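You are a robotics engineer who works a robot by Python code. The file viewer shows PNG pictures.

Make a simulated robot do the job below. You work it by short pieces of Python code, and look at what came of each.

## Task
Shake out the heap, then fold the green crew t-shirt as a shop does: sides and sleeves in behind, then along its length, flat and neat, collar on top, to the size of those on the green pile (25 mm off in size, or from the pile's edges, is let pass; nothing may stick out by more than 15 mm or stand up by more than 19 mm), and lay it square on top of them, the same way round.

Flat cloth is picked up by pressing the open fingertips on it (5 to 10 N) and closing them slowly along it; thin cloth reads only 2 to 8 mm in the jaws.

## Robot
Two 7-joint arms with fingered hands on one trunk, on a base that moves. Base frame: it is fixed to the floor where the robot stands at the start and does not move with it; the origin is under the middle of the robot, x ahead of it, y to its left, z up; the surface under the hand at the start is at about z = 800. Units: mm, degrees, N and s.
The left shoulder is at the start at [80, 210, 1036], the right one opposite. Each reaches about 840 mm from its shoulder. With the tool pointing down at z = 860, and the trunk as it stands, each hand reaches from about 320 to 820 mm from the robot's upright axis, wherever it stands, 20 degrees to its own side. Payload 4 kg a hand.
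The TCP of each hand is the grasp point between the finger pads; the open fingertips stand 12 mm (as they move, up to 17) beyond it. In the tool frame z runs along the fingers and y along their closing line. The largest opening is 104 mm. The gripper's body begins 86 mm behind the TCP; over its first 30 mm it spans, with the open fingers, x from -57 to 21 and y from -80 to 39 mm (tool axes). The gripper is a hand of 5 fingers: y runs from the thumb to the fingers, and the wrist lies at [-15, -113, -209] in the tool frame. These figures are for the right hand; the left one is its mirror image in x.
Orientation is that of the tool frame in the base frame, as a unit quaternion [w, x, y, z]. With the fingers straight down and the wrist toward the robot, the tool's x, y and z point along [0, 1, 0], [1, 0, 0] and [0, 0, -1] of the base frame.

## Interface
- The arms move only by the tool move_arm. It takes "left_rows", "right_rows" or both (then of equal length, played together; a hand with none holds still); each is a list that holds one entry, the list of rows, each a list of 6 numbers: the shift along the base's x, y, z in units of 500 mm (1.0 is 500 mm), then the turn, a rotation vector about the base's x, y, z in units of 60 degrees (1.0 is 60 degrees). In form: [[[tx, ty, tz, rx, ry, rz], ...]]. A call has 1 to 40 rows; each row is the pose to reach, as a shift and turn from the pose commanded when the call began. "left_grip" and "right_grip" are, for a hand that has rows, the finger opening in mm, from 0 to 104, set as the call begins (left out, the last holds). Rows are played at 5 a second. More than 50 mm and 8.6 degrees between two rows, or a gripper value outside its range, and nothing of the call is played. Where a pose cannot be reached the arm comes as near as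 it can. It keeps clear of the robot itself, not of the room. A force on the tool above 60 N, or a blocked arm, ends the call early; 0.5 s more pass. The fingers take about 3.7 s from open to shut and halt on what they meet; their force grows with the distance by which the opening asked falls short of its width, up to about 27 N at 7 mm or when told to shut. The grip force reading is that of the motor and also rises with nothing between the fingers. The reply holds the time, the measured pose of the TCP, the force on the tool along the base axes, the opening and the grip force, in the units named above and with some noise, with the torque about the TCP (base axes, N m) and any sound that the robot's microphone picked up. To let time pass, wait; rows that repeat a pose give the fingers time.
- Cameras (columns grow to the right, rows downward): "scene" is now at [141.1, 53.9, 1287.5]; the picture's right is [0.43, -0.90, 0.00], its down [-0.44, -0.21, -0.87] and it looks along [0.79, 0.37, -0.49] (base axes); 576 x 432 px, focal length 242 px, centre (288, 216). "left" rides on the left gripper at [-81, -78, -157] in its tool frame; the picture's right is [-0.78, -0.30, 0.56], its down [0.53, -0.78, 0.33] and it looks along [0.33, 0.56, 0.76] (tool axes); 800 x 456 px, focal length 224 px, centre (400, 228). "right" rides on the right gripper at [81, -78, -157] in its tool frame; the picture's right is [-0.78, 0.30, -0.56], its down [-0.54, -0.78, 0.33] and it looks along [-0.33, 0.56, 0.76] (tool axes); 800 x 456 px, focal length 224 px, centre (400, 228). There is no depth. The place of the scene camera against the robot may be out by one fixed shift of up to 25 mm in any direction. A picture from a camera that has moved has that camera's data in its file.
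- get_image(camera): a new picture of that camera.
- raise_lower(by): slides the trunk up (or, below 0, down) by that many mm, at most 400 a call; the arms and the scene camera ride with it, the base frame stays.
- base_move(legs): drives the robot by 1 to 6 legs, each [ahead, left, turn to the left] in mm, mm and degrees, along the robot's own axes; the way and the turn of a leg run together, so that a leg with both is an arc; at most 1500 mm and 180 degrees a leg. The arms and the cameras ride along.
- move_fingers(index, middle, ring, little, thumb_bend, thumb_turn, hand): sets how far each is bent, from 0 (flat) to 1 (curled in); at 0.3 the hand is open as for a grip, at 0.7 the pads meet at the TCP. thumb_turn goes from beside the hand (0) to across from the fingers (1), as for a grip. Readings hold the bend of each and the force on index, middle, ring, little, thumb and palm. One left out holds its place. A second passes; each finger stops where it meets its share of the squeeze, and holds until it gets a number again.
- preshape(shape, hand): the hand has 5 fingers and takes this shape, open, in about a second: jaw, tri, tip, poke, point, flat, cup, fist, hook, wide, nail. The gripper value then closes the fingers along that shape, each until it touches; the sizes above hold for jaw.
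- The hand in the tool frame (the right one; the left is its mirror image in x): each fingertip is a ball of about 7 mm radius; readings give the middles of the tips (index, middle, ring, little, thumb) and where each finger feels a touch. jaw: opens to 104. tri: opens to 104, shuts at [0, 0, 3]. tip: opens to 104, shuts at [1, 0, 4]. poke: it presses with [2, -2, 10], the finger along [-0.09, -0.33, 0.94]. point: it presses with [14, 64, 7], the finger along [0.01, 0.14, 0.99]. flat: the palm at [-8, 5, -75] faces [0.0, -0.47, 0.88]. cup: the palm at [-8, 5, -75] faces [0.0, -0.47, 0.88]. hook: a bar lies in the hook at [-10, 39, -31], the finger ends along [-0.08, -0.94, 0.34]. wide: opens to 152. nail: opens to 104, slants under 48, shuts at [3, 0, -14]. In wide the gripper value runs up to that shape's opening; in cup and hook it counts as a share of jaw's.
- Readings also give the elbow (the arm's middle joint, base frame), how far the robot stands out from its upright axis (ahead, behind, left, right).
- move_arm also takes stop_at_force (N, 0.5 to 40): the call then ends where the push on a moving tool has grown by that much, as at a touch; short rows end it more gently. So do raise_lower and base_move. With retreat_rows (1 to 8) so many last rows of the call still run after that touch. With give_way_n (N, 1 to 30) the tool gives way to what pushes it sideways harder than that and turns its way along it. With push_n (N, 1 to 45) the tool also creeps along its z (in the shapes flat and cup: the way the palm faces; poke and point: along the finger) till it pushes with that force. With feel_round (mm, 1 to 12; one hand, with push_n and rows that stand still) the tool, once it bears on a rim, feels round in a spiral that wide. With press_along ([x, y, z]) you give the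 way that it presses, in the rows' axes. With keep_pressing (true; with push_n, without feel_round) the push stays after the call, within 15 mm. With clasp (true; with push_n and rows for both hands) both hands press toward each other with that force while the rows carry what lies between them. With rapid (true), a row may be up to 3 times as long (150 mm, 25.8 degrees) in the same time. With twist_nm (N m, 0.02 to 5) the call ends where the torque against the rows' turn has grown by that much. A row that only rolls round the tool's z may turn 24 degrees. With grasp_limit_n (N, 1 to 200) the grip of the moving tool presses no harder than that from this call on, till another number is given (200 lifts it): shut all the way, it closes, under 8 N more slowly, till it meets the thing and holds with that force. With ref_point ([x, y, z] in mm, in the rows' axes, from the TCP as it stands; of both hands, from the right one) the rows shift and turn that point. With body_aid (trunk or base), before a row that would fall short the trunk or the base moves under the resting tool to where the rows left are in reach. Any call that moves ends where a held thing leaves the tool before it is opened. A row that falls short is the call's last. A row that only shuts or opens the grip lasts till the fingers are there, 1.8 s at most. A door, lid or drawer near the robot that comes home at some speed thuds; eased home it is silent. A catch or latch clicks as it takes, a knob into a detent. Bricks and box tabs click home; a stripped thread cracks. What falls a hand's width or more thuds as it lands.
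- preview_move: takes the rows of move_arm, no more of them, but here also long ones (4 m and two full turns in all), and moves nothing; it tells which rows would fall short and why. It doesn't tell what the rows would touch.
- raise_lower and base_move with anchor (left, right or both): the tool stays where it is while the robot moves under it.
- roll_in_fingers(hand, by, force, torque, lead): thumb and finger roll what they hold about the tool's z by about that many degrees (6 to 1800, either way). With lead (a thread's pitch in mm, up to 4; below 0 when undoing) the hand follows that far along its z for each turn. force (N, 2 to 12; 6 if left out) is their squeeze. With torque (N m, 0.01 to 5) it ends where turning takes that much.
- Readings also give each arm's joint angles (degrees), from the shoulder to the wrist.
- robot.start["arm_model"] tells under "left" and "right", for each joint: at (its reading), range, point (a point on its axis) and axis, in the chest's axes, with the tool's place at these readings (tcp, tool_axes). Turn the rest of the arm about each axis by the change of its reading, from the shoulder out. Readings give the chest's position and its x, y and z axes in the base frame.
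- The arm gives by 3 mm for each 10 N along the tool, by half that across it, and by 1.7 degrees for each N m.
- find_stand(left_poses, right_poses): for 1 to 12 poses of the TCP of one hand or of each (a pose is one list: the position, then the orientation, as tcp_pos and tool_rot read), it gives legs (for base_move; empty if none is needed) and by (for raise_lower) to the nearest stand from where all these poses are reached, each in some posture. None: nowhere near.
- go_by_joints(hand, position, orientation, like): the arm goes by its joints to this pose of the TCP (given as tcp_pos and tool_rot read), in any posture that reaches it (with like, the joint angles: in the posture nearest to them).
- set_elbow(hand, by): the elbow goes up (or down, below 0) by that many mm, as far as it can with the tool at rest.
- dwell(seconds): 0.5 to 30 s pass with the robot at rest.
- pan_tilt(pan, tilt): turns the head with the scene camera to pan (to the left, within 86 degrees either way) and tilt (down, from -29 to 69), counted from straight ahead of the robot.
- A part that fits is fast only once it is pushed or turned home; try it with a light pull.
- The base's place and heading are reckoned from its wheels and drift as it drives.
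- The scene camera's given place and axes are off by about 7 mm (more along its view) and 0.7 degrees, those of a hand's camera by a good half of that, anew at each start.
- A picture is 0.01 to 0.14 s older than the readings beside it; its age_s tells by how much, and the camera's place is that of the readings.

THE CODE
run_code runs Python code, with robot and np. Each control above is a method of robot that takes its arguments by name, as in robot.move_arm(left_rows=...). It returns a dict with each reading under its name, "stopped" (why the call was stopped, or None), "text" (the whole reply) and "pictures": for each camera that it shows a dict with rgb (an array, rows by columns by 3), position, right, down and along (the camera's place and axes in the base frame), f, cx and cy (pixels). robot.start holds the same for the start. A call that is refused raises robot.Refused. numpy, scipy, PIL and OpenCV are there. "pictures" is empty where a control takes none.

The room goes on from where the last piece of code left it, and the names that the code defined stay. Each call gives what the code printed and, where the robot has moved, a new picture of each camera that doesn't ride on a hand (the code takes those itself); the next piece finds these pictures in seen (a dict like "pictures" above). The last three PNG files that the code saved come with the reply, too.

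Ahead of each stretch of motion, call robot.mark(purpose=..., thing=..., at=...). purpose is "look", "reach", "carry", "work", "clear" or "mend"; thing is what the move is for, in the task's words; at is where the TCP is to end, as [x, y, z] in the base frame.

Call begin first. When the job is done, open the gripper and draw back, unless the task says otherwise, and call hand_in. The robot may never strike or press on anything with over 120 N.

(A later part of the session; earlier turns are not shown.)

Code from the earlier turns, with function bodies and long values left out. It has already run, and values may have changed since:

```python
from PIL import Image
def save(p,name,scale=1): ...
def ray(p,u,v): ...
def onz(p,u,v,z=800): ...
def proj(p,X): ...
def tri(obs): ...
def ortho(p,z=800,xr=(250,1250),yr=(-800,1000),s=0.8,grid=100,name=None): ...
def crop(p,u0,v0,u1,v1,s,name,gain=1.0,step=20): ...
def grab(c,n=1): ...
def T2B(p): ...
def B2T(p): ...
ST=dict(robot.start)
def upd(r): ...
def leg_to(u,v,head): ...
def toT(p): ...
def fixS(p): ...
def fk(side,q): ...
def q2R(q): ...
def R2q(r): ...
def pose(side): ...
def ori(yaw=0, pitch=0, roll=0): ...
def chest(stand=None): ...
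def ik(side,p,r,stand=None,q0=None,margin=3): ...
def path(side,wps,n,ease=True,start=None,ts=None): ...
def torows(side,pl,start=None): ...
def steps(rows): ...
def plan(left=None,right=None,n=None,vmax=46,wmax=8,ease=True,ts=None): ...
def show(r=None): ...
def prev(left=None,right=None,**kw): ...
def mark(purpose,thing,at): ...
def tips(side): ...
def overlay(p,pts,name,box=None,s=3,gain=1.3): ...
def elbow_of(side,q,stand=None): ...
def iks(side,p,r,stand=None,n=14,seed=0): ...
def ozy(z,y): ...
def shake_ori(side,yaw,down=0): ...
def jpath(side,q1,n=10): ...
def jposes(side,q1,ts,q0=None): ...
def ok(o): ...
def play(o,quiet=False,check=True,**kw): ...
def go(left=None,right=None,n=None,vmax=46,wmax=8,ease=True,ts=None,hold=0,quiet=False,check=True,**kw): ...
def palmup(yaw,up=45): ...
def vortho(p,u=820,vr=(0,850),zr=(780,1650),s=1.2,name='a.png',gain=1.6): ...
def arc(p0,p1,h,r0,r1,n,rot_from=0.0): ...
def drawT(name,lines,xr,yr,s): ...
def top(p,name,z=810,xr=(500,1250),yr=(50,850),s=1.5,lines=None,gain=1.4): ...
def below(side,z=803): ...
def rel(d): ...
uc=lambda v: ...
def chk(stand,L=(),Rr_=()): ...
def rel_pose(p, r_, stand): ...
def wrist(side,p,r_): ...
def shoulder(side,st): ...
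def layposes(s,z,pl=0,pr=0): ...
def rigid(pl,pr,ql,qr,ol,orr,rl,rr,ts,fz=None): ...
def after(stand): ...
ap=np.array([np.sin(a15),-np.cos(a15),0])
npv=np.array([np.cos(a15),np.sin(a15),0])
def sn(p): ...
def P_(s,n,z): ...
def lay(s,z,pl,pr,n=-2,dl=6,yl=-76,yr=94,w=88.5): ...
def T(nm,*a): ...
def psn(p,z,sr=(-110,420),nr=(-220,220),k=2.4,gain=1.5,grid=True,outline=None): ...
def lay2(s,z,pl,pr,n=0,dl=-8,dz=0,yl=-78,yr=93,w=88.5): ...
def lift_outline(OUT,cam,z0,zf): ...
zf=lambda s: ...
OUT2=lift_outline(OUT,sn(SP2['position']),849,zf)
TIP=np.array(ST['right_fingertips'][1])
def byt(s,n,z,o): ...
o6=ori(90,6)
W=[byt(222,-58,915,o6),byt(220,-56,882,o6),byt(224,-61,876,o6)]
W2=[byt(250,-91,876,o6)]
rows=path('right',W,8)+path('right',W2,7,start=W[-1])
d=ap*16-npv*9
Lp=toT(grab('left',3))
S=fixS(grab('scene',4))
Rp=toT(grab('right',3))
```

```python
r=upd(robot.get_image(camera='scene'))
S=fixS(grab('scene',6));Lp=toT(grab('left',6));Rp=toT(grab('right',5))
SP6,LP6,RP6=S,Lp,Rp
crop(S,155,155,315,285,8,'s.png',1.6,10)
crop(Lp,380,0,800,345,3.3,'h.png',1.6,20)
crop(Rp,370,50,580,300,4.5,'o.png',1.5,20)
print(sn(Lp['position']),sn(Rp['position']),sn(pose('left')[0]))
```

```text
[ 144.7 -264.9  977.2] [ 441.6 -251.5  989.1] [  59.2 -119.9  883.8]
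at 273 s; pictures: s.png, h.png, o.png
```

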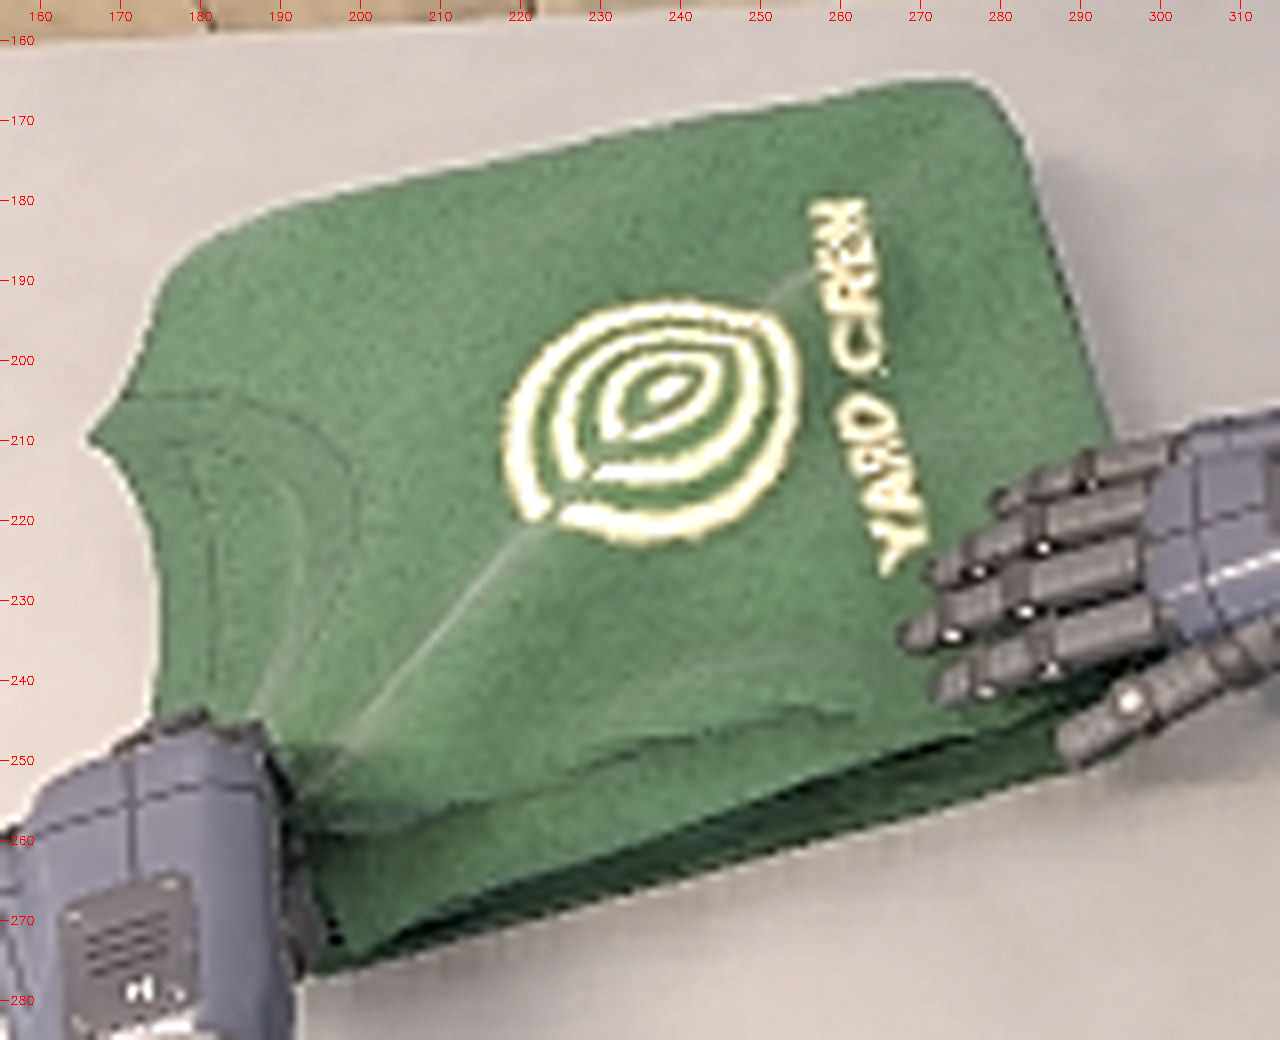

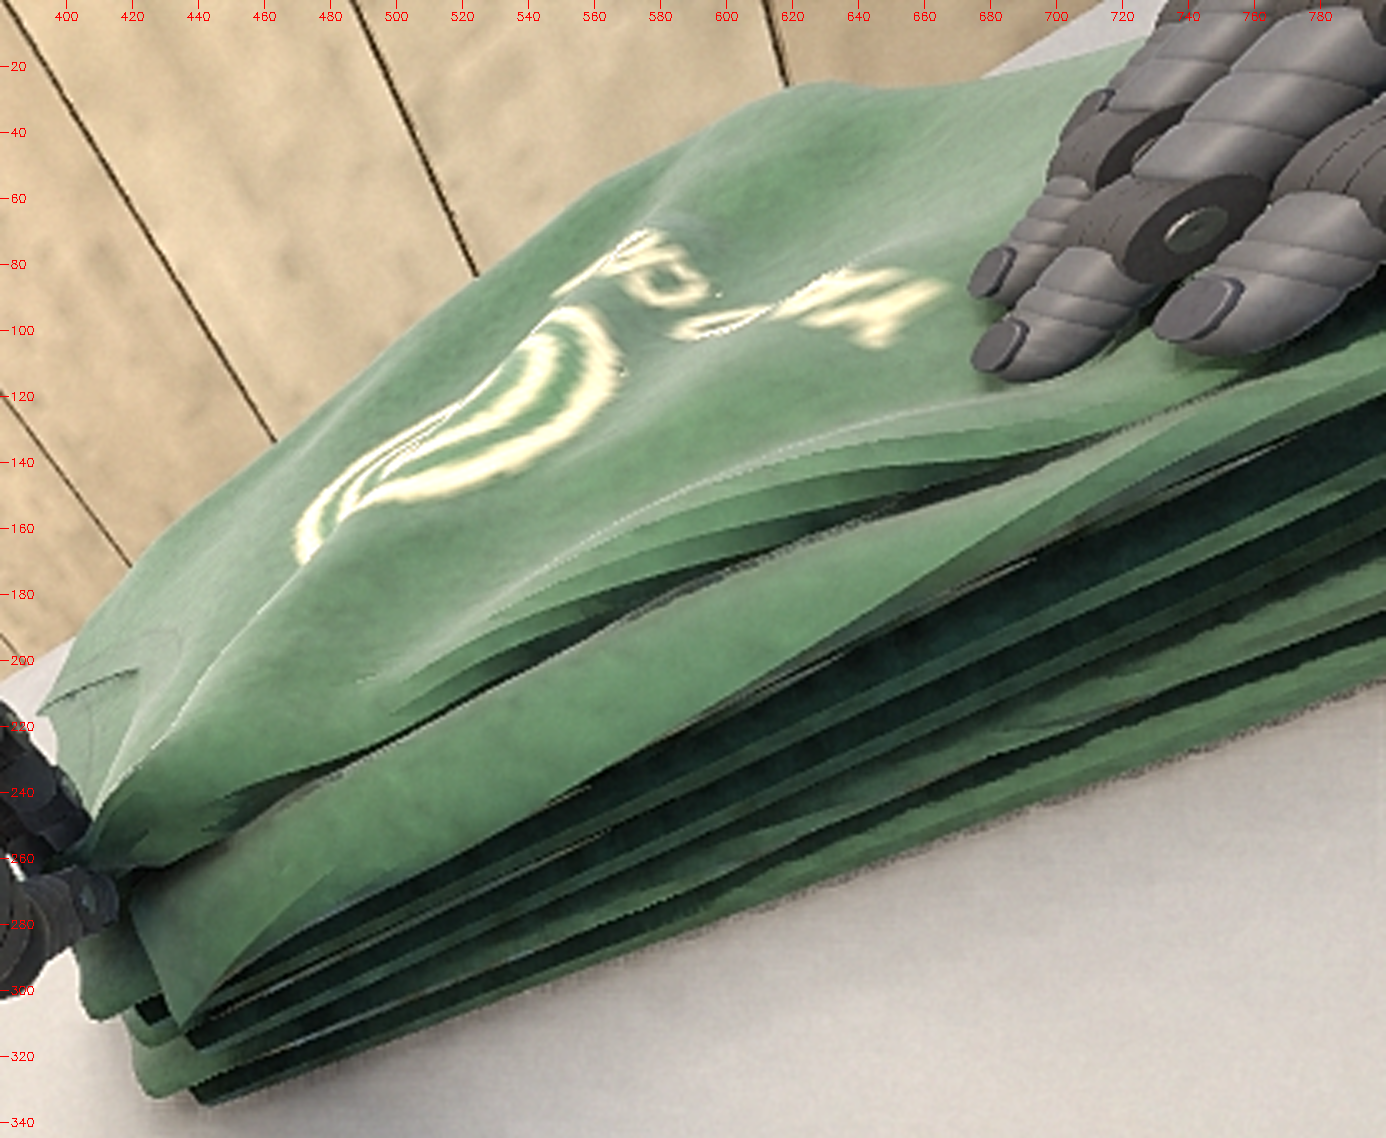

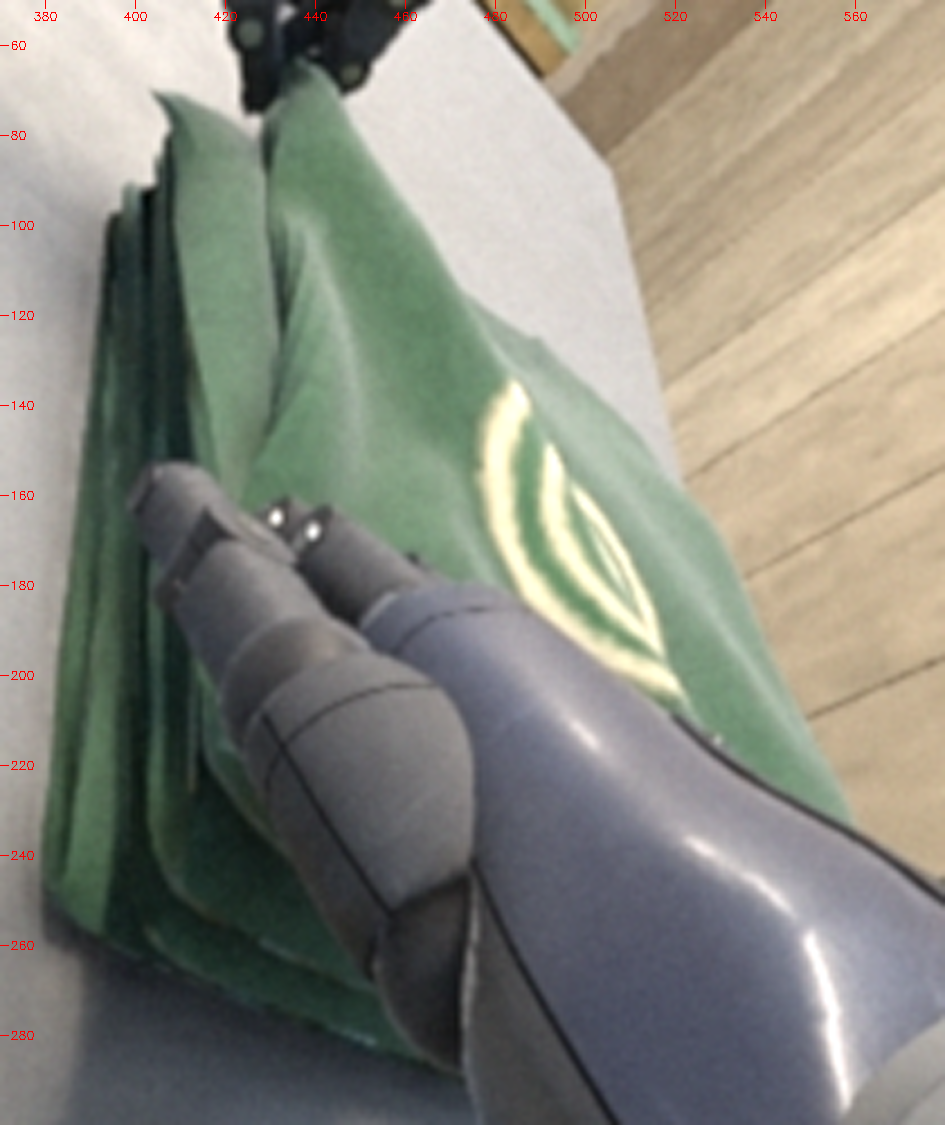

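```python
T('ring end on ridge',(S,225,219.5),(Lp,483,157));T('ring end S-R',(S,225,219.5),(Rp,484,136))
T('ring other end',(S,223,219.5),(Lp,473,169))
T('ring far apex',(S,251.5,195.5),(Lp,550,94))
T('Yfoot',(S,271,222.5),(Lp,667,87));T('Ytip',(S,265.5,226.5),(Lp,646,105))
T('C',(S,262,197),(Lp,581,86));T('D',(S,262,206.5),(Lp,598,98))
T('hem corner',(Lp,435.5,313),(Rp,404,70.5))
T('neck far',(S,165.7,209.7),(Lp,391,217))
T('collar crease',(S,184,211.5),(Lp,422,203))
```

```text
ring end on ridge [164.1 -34.1 895.1] [0.1 0.1]
ring end S-R [161.9 -39.9 894.6] [5.7 5.7]
ring other end [154.3 -26.  886.8] [3.5 3.5]
ring far apex [254.1  25.6 890.8] [2.6 2.6]
Yfoot [283.7 -68.4 872.8] [0. 0.]
Ytip [265.4 -76.6 873.6] [0.2 0.2]
C [281.4  21.2 878.9] [0.4 0.4]
D [274.9  -7.4 870. ] [2.1 2.1]
hem corner [  78.2 -163.1  863.9] [3.2 3.2]
neck far [ -0.7  77.5 860.1] [1.8 1.8]
collar crease [ 56.6  56.3 857.9] [8.1 8.1]
at 273 s; pictures: none, as the robot has not moved
```

```python
p0,r0=pose('left');q0,s0=pose('right')
WL1=[(p0-ap*5-npv*3+[0,0,1],None)]
WL2=[(p0-ap*5-npv*9+[0,0,5],None),(p0-ap*5-npv*17+[0,0,9],None)]
WL3=[(P_(58,-160,912),ori(16,27)),(P_(120,-150,938),ori(14,15)),(P_(188,-122,925),ori(13,4))]
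WR=[(q0+[0,0,25]+ap*5,None),(q0+[0,0,55]+ap*60+npv*10,ori(90,10))]
rows=path('left',WL1+WL2,7)+path('left',WL3,11,start=(WL2[-1][0],r0))
o=dict(left_rows=[torows('left',rows)],right_rows=[torows('right',path('right',WR,18))]);print(steps(o['left_rows'][0]),ok(o))
chk(None,WL3+[(P_(188,-108,877),ori(13,2)),(P_(205,-125,888),ori(13,28))],WR)
```

```text
(np.float64(20.9494035049961), np.float64(3.2910437716573435)) (True, 'every row is in reach')
   left [ 839.5 -137.4  912. ] err 0.0 [17.0, -29.0, -33.0, 119.0, -18.0, -30.0, 4.0] elbow [ 359.2 -255.5 1007.7]
   left [ 865.2 -194.7  938. ] err 0.0 [9.0, -5.0, -49.0, 119.0, -26.0, -68.0, 26.0] elbow [ 446.8 -163.   963.3]
   left [ 909.8 -253.2  925. ] err 0.0 [-9.0, 21.0, -45.0, 103.0, -13.0, -86.0, 41.0] elbow [ 570.2 -115.6  975.4]
   left [ 923.3 -249.5  877. ] err 0.0 [-8.0, 19.0, -45.0, 94.0, -12.0, -78.0, 42.0] elbow [ 563.  -116.2  973.3]
   left [ 911.3 -270.4  888. ] err 0.0 [-11.0, -1.0, -46.0, 98.0, -53.0, -54.0, 59.0] elbow [ 463.4 -145.5  961.6]
Traceback (most recent call last):
  File "code118", line 8, in <module>
    chk(None,WL3+[(P_(188,-108,877),ori(13,2)),(P_(205,-125,888),ori(13,28))],WR)
    ~~~^^^^^^^^^^^^^^^^^^^^^^^^^^^^^^^^^^^^^^^^^^^^^^^^^^^^^^^^^^^^^^^^^^^^^^^^^^
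  File "code59", line 9, in chk
    q,e=ik(side,p,r_,stand,q0=q0);q0=q
        ~~^^^^^^^^^^^^^^^^^^^^^^^
  File "code7", line 37, in ik
    c,Rc=chest(stand);pl=Rc.T@(np.array(p)-c);Rl=Rc.T@r.as_matrix()
                                                      ^^^^^^^^^^^
AttributeError: 'NoneType' object has no attribute 'as_matrix'
at 273 s; pictures: scene
```

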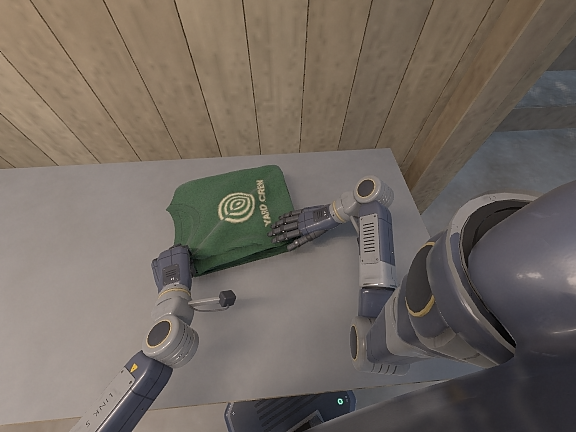

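```python
WL2=[(p0-npv*7+[0,0,4],None),(p0-npv*16+[0,0,8],None)]
WL3=[(P_(62,-153,913),ori(16,23)),(P_(122,-142,936),ori(14,12)),(P_(188,-120,922),ori(13,4))]
WR=[(q0+[0,0,25]+ap*5,s0),(q0+[0,0,55]+ap*60+npv*10,ori(90,10))]
mark('clear','green crew t-shirt (near shoulder)',WL2[-1][0])
r=play(dict(left_rows=[torows('left',path('left',WL2,5,ease=False))],right_rows=[torows('right',path('right',WR[:1],5,ease=False))]),left_grip=32,quiet=True)
mark('mend','green crew t-shirt (near edge of top half)',WL3[-1][0])
r=go(left=WL3,right=WR[1:],vmax=26)
Lp=toT(grab('left',4));S=fixS(grab('scene',4));Rp=toT(grab('right',4))
SP7,LP7,RP7=S,Lp,Rp
Image.fromarray(psn(S,876,outline=OUT2)).save('s.png')
Image.fromarray(np.clip(np.vstack([Lp['rgb'],Rp['rgb']])*1.4,0,255).astype(np.uint8)).resize((1200,1368),Image.BICUBIC).save('h.png')
Image.fromarray(psn(Lp,872,outline=OUT2,gain=1.6)).save('o.png')
```

```text
t 278.0 stopped None
left [ 912.4 -253.2  922. ] z [0.07, 0.02, -1.0] y [0.97, 0.22, 0.07] F [0.1 1.2 0.5] open 32.8 grip 0.1 ff [0.0, 0.0, 0.0, 0.0, 0.0, 0.0] q [83.0, -29.0, -114.0, 102.0, -36.0, -71.0, 10.0]
right [ 957.8 -492.9  896.1] z [0.0, 0.17, -0.99] y [0.01, 0.99, 0.17] F [0.1 1.8 0.5] open 0.0 grip 0.0 ff [0.0, 0.0, 0.0, 0.1, 0.0, 0.0] q [52.0, 13.0, -9.0, 97.0, 53.0, -116.0, -87.0]
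chest [ 505.5 -377.8 1260.7]
["left joints allow a turn about the tool's z of: [70.0, -110.0]", "right joints allow a turn about the tool's z of: [160.0, 0.0]"]
at 278 s; pictures: scene, s.png, h.png, o.png
```

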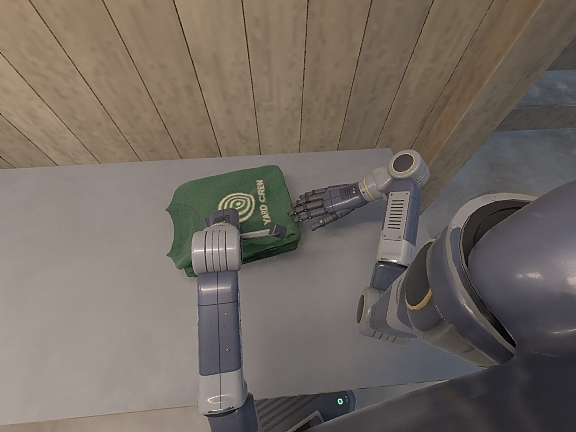

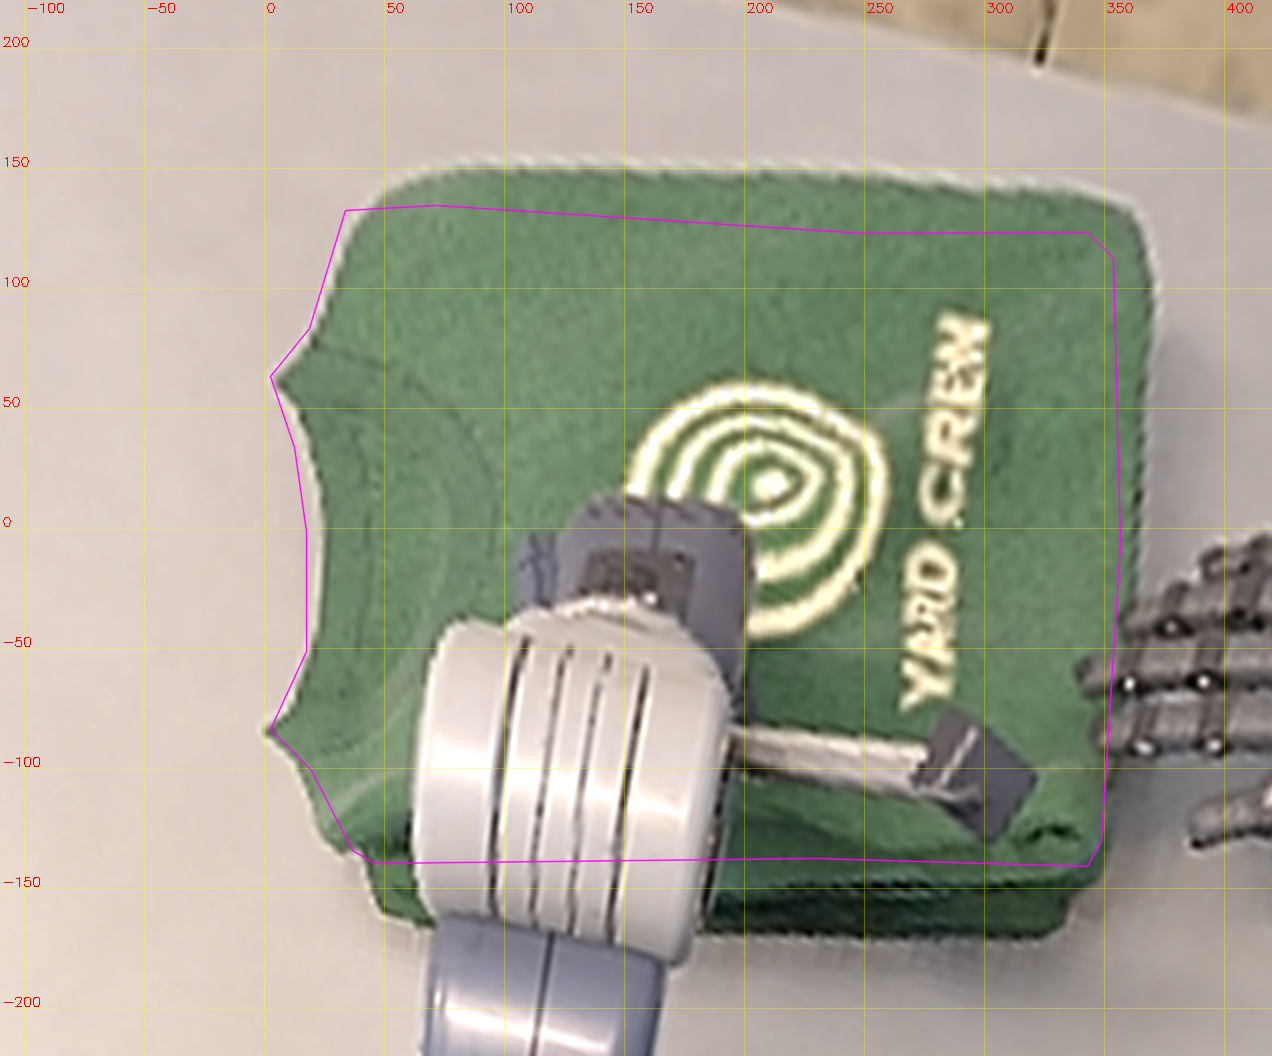

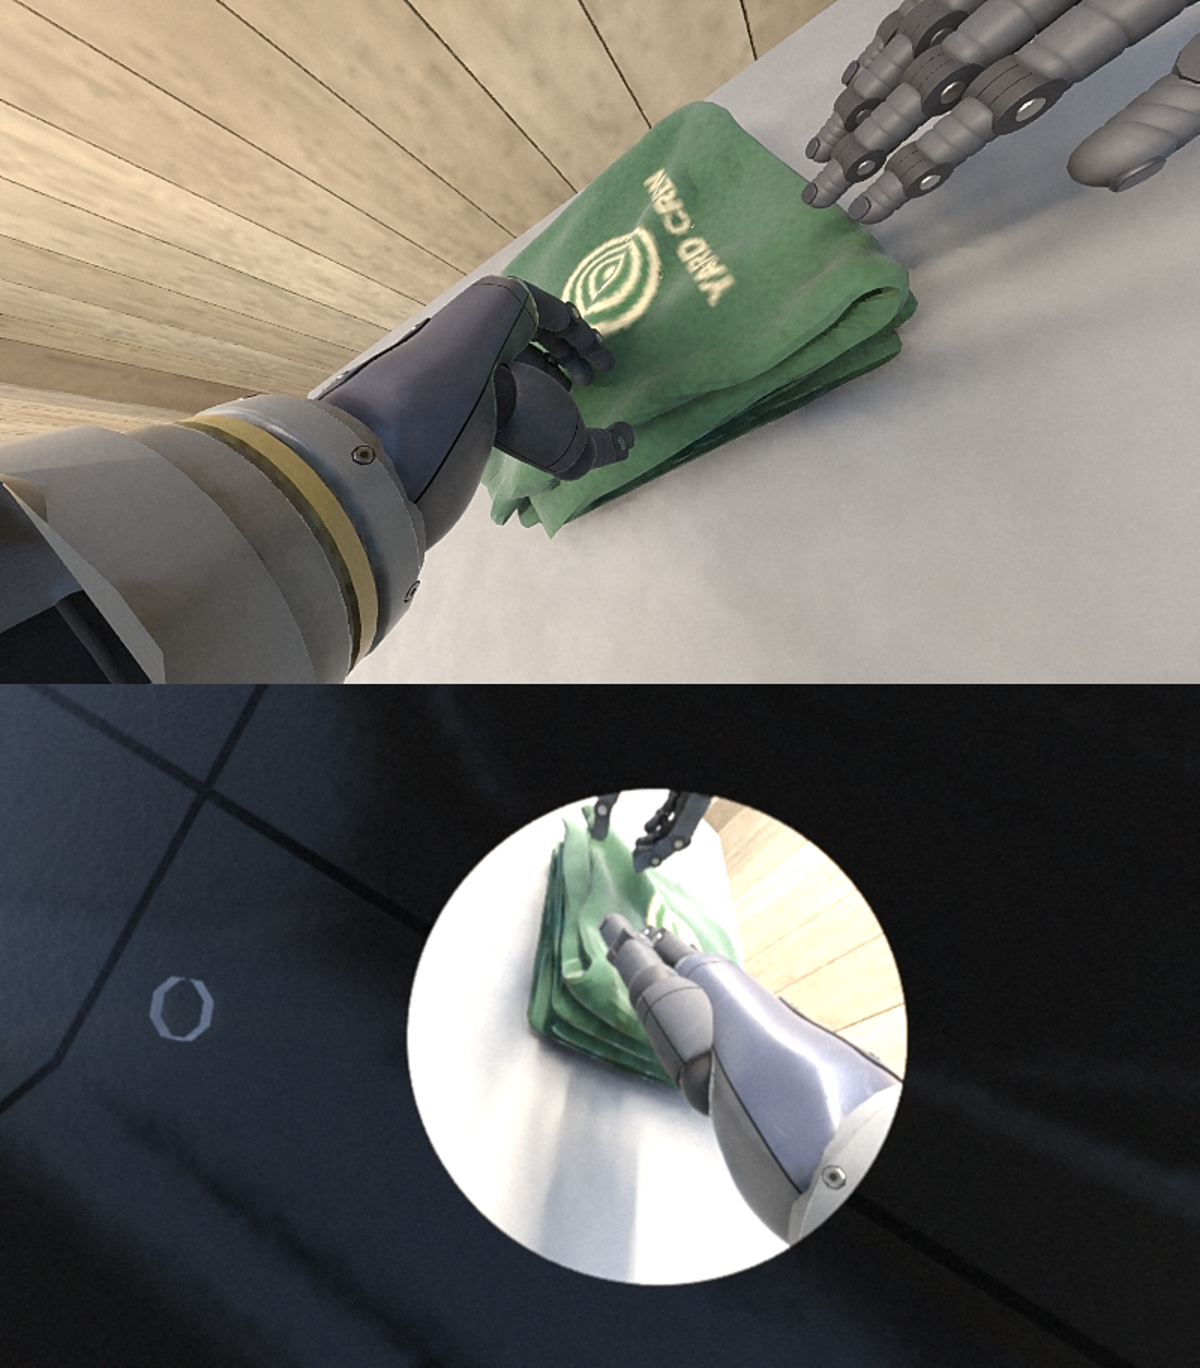

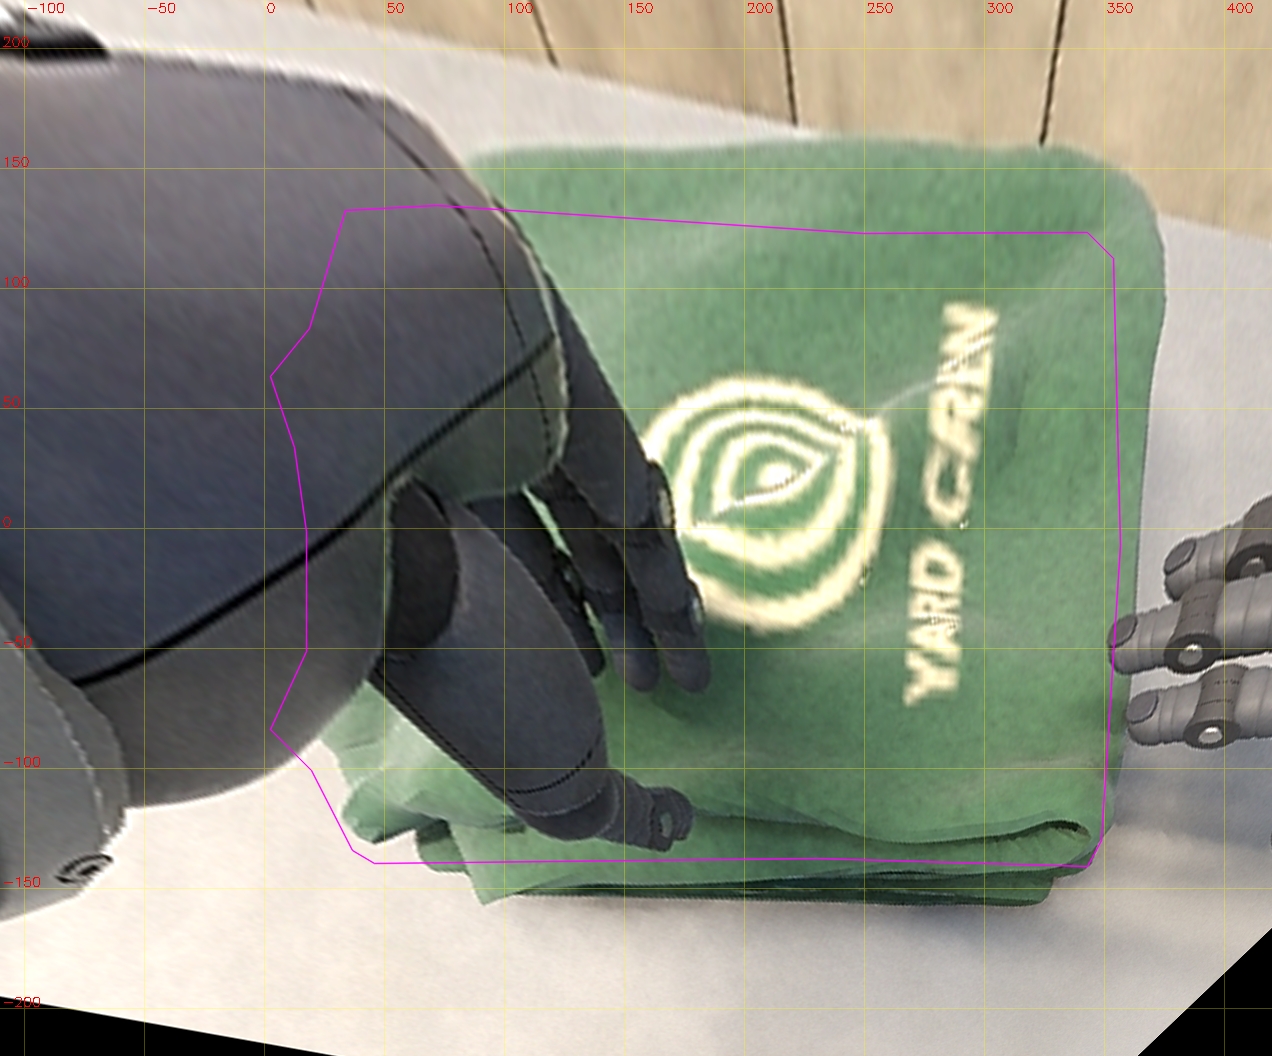

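```python
PS=P_(194,-108,878)
WR=[(q0+[0,0,50]+ap*55+npv*35,ori(92,20))]
o=plan(left=[(P_(192,-111,898),ori(13,2)),(PS,ori(13,1))],right=WR,vmax=14)
print(ok(o))
print(ok(plan(left=[(PS,ori(13,1)),(P_(194,-100,890),ori(13,8)),(P_(210,-135,890),ori(13,20))])))
print(robot.start['arm_model']['left'].keys() if hasattr(robot.start['arm_model']['left'],'keys') else '')
print([j['range'] for j in robot.start['arm_model']['left']['joints']] if 'joints' in robot.start['arm_model']['left'] else robot.start['arm_model']['left'])
print(B2T(ST['left_elbow']),B2T(ST['right_elbow']))
crop(Lp,310,150,640,380,4,'h.png',1.6,10)
```

```text
(True, 'every row is in reach')
(True, 'every row is in reach')
dict_keys(['at', 'range', 'point', 'axis', 'slides', 'tcp', 'tool_axes'])
{'at': [90.56, 89.33, -45.05, 91.88, 90.03, -97.92, 0.99], 'range': [[-107.0, 107.0], [-66.0, 124.0], [-147.0, 147.0], [2.0, 147.0], [-164.0, 164.0], [-115.0, 115.0], [-172.0, 172.0]], 'point': [[77.5, 207.7, 70.7], [77.6, 207.9, 0.7], [76.7, 297.9, -0.2], [60.6, 507.6, -16.4], [128.1, 485.7, 51.3], [272.1, 481.8, 195.8], [314.4, 482.0, 140.0]], 'axis': [[-0.0023, -0.002, 1.0], [0.9999, 0.0098, 0.0023], [0.0098, -0.9999, 0.0097], [0.7082, 0.0001, -0.7061], [-0.7059, 0.0191, -0.708], [-0.0138, -0.9998, -0.0132], [-0.6042, -0.0022, 0.7968]], 'slides': [False, False, False, False, False, False, False], 'tcp': [386.2, 467.4, -13.1], 'tool_axes': [[0.0, 1.0, 0.0028], [1.0, -0.0001, 0.003], [0.003, 0.0028, -1.0]]}
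[ 511.3 -290.8  995. ] [ 707.1 -557.2  964. ]
at 278 s; pictures: scene, h.png
```

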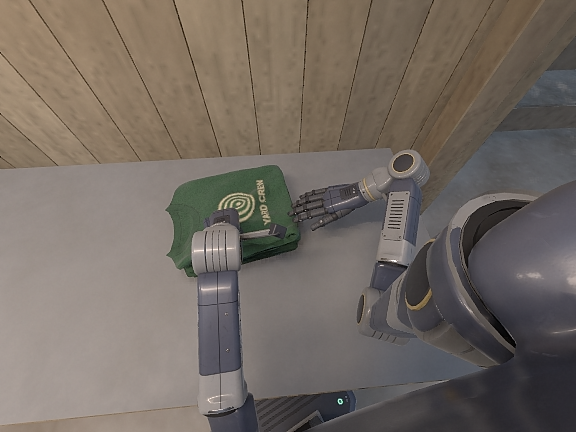

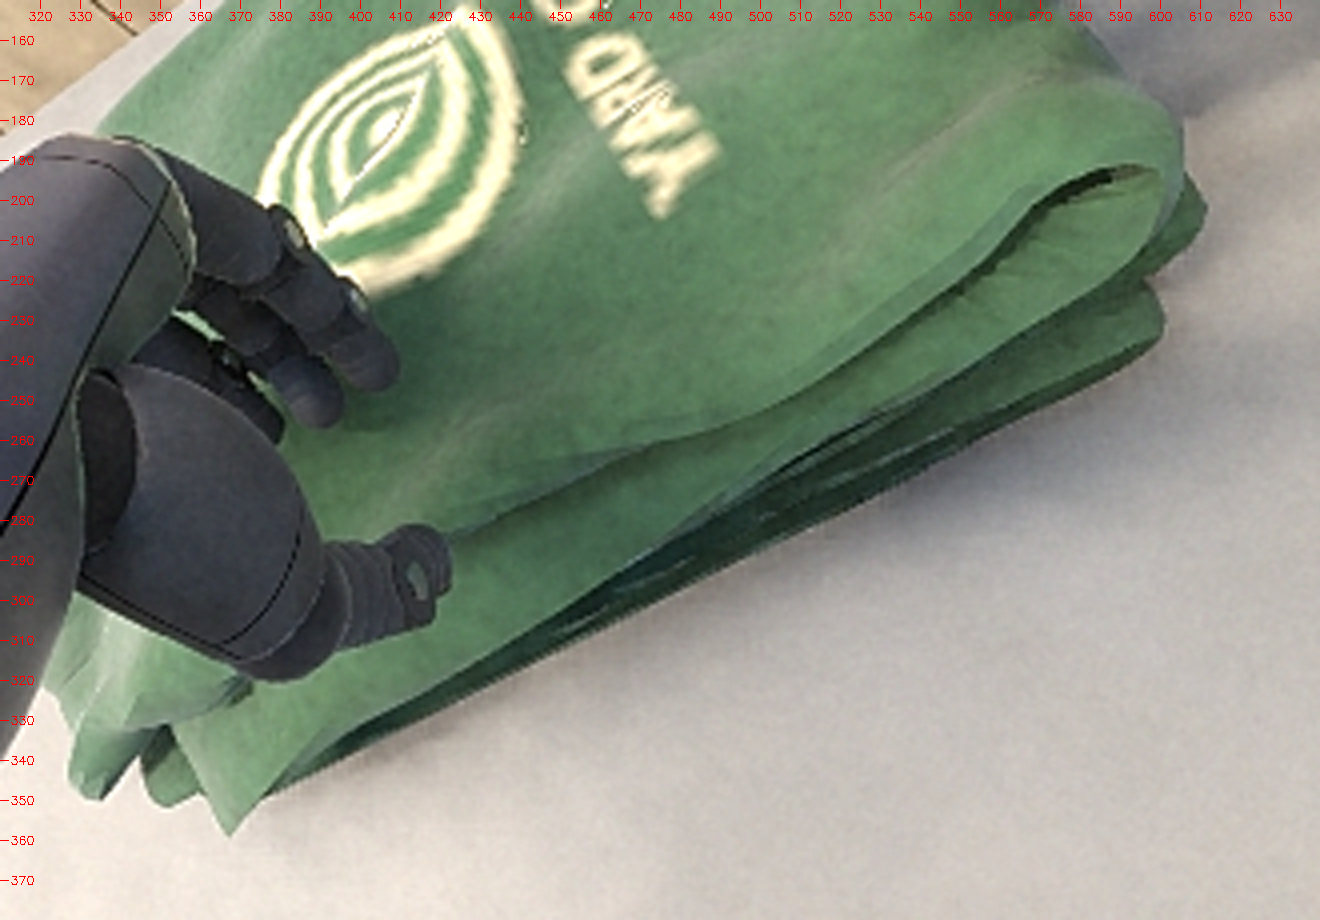

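```python
mark('mend','green crew t-shirt (near edge of top half)',PS)
r=go(left=[(P_(192,-111,898),ori(13,2)),(PS,ori(13,1))],right=WR,vmax=14,hold=1,left_grip=35)
print([sn(t) for t in tips('left')],[sn(t) for t in tips('right')])
Lp=toT(grab('left',4));Rp=toT(grab('right',4))
crop(Lp,310,150,640,380,4,'h.png',1.6,10)
crop(Rp,280,20,560,300,4,'o.png',1.4,20)
```

```text
t 279.8 stopped None
left [ 924.7 -255.3  879.2] z [0.02, 0.0, -1.0] y [0.97, 0.22, 0.02] F [0.1 1.  2.2] open 34.5 grip 0.0 ff [0.0, 0.0, 0.0, 0.0, 0.0, 0.1] q [86.0, -30.0, -112.0, 94.0, -34.0, -66.0, 10.0]
right [ 980.4 -481.4  890.9] z [-0.01, 0.34, -0.94] y [-0.04, 0.94, 0.34] F [0.5 0.7 2.1] open 0.0 grip 0.1 ff [0.0, 0.0, 0.0, 0.1, 0.1, 0.0] q [54.0, 17.0, -11.0, 85.0, 62.0, -113.0, -91.0]
chest [ 505.4 -377.8 1261.5]
["left joints allow a turn about the tool's z of: [60.0, -100.0]", "right joints allow a turn about the tool's z of: [160.0, -120.0]"]
[array([201. , -84.4, 875.4]), array([183.8, -84. , 875.5]), array([165.8, -81.7, 880.3]), array([152.6, -80.1, 892.1]), array([ 192.4, -133.3,  876.5])] [array([ 344.1, -106.5,  947.3]), array([337.9, -83.1, 944.7]), array([353.1, -62.6, 946.6]), array([380.7, -46. , 950.3]), array([ 381.2, -144.4,  954.2])]
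at 280 s; pictures: scene, h.png, o.png
```

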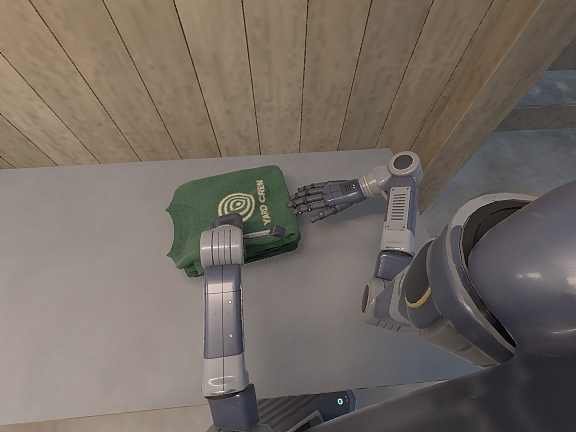

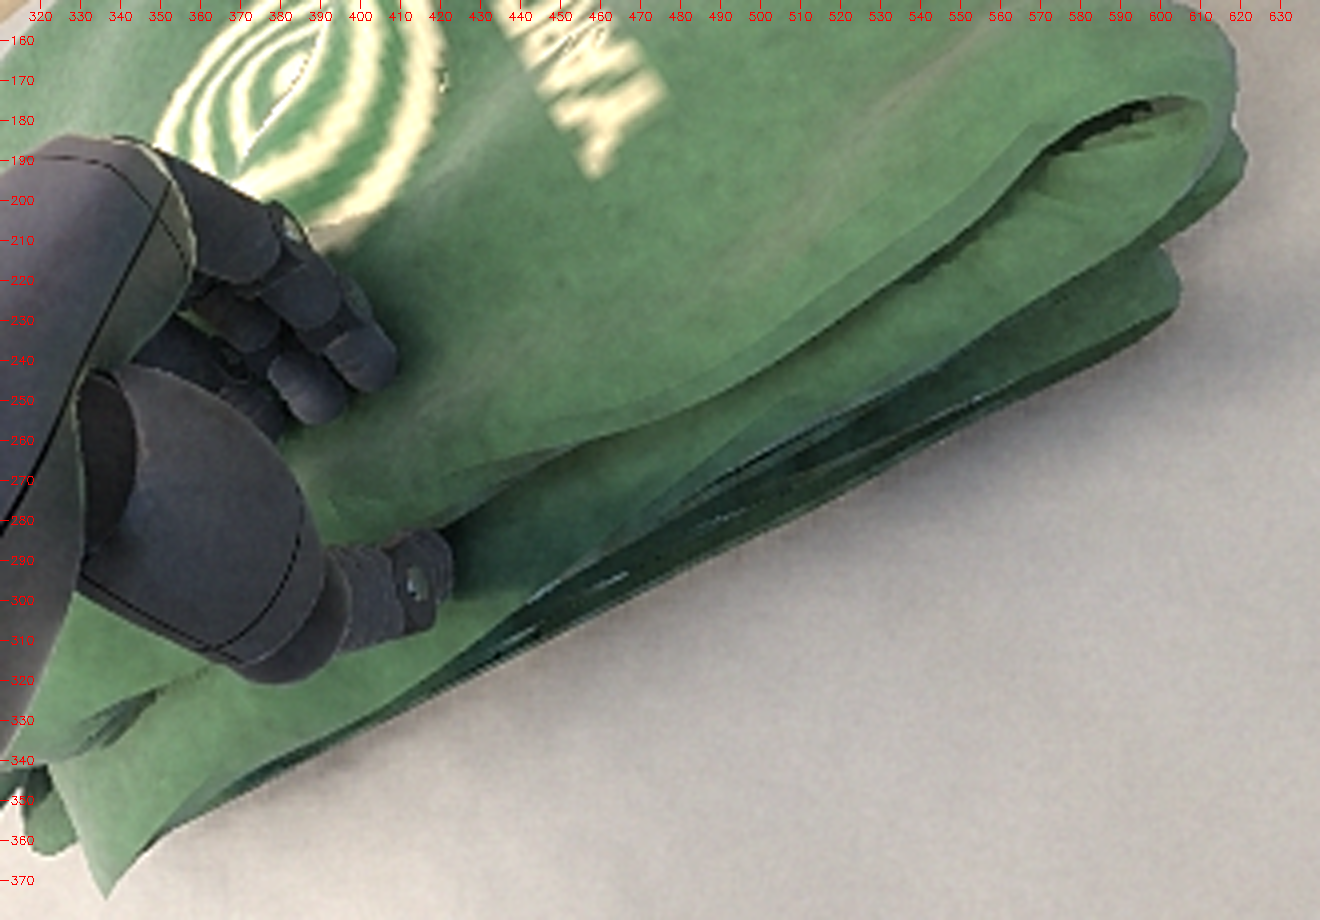

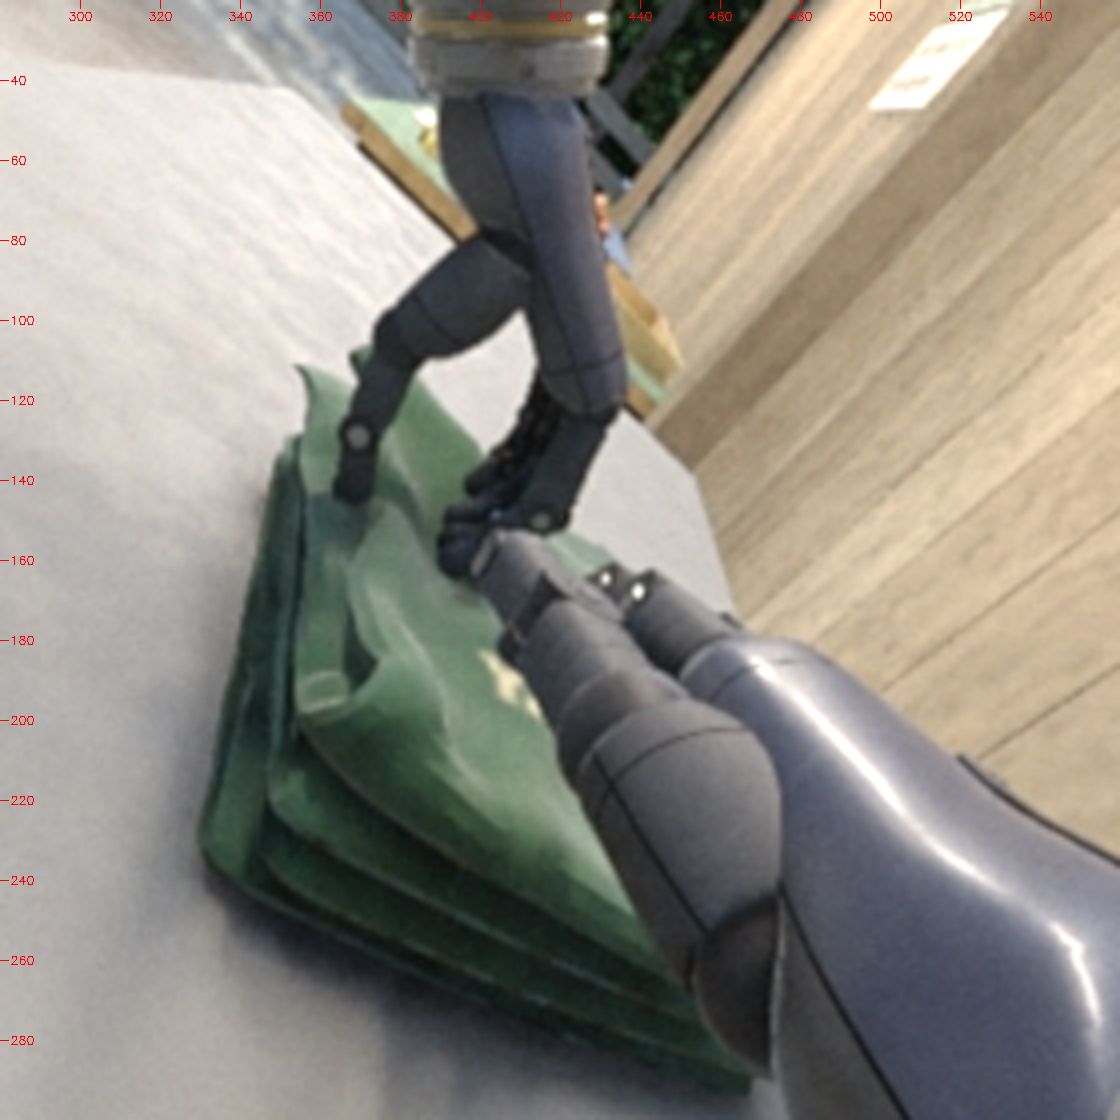

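```python
p0,r0=pose('left')
W=[(p0+[0,0,-3.2]+npv*2,ori(13,3)),(p0+[0,0,-3.2]+npv*10,ori(13,3))]
rows=path('left',W[:1],1,ease=False)+path('left',W[1:],5,ease=False,start=W[0])
rows+= [rows[-1]]*4
r=play(dict(left_rows=[torows('left',rows)]),left_grip=0)
print(sn(pose('left')[0]),[sn(t) for t in tips('left')])
Lp=toT(grab('left',4));Rp=toT(grab('right',4))
crop(Lp,310,150,640,380,4,'h.png',1.6,10)
crop(Rp,280,20,560,300,4,'o.png',1.4,20)
show(upd(robot.get_image(camera='left')))
```

```text
t 282.3 stopped None
left [ 934.9 -252.2  877.7] z [0.05, 0.01, -1.0] y [0.97, 0.23, 0.05] F [0.5 2.3 5.7] open 0.0 grip 27.3 ff [0.0, 0.0, 0.0, 0.1, 0.0, 0.1] q [87.0, -29.0, -113.0, 92.0, -35.0, -64.0, 12.0]
right [ 980.2 -481.7  891.1] z [-0.01, 0.34, -0.94] y [-0.04, 0.94, 0.34] F [0.5 0.8 2.2] open 0.0 grip 0.1 ff [0.0, 0.0, 0.0, 0.0, 0.0, 0.1] q [54.0, 17.0, -11.0, 85.0, 62.0, -113.0, -91.0]
chest [ 504.9 -377.9 1261.7]
["left joints allow a turn about the tool's z of: [60.0, -90.0]"]
[193.6 -97.6 877.7] [array([200.1, -91.5, 873.8]), array([182. , -91.6, 875.2]), array([165.1, -96.9, 878.1]), array([152.1, -94.5, 889.3]), array([ 193.6, -105.8,  873.9])]
t None stopped None
left [ 934.9 -252.2  877.7] z [0.05, 0.01, -1.0] y [0.97, 0.23, 0.05] F [0.5 2.3 5.7] open 0.0 grip 27.3 ff [0.0, 0.0, 0.0, 0.1, 0.0, 0.1] q [87.0, -29.0, -113.0, 92.0, -35.0, -64.0, 12.0]
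right [ 980.2 -481.7  891.1] z [-0.01, 0.34, -0.94] y [-0.04, 0.94, 0.34] F [0.5 0.8 2.2] open 0.0 grip 0.1 ff [0.0, 0.0, 0.0, 0.0, 0.0, 0.1] q [54.0, 17.0, -11.0, 85.0, 62.0, -113.0, -91.0]
chest [ 504.9 -377.9 1261.7]
['taken']
at 283 s; pictures: scene, h.png, o.png
```

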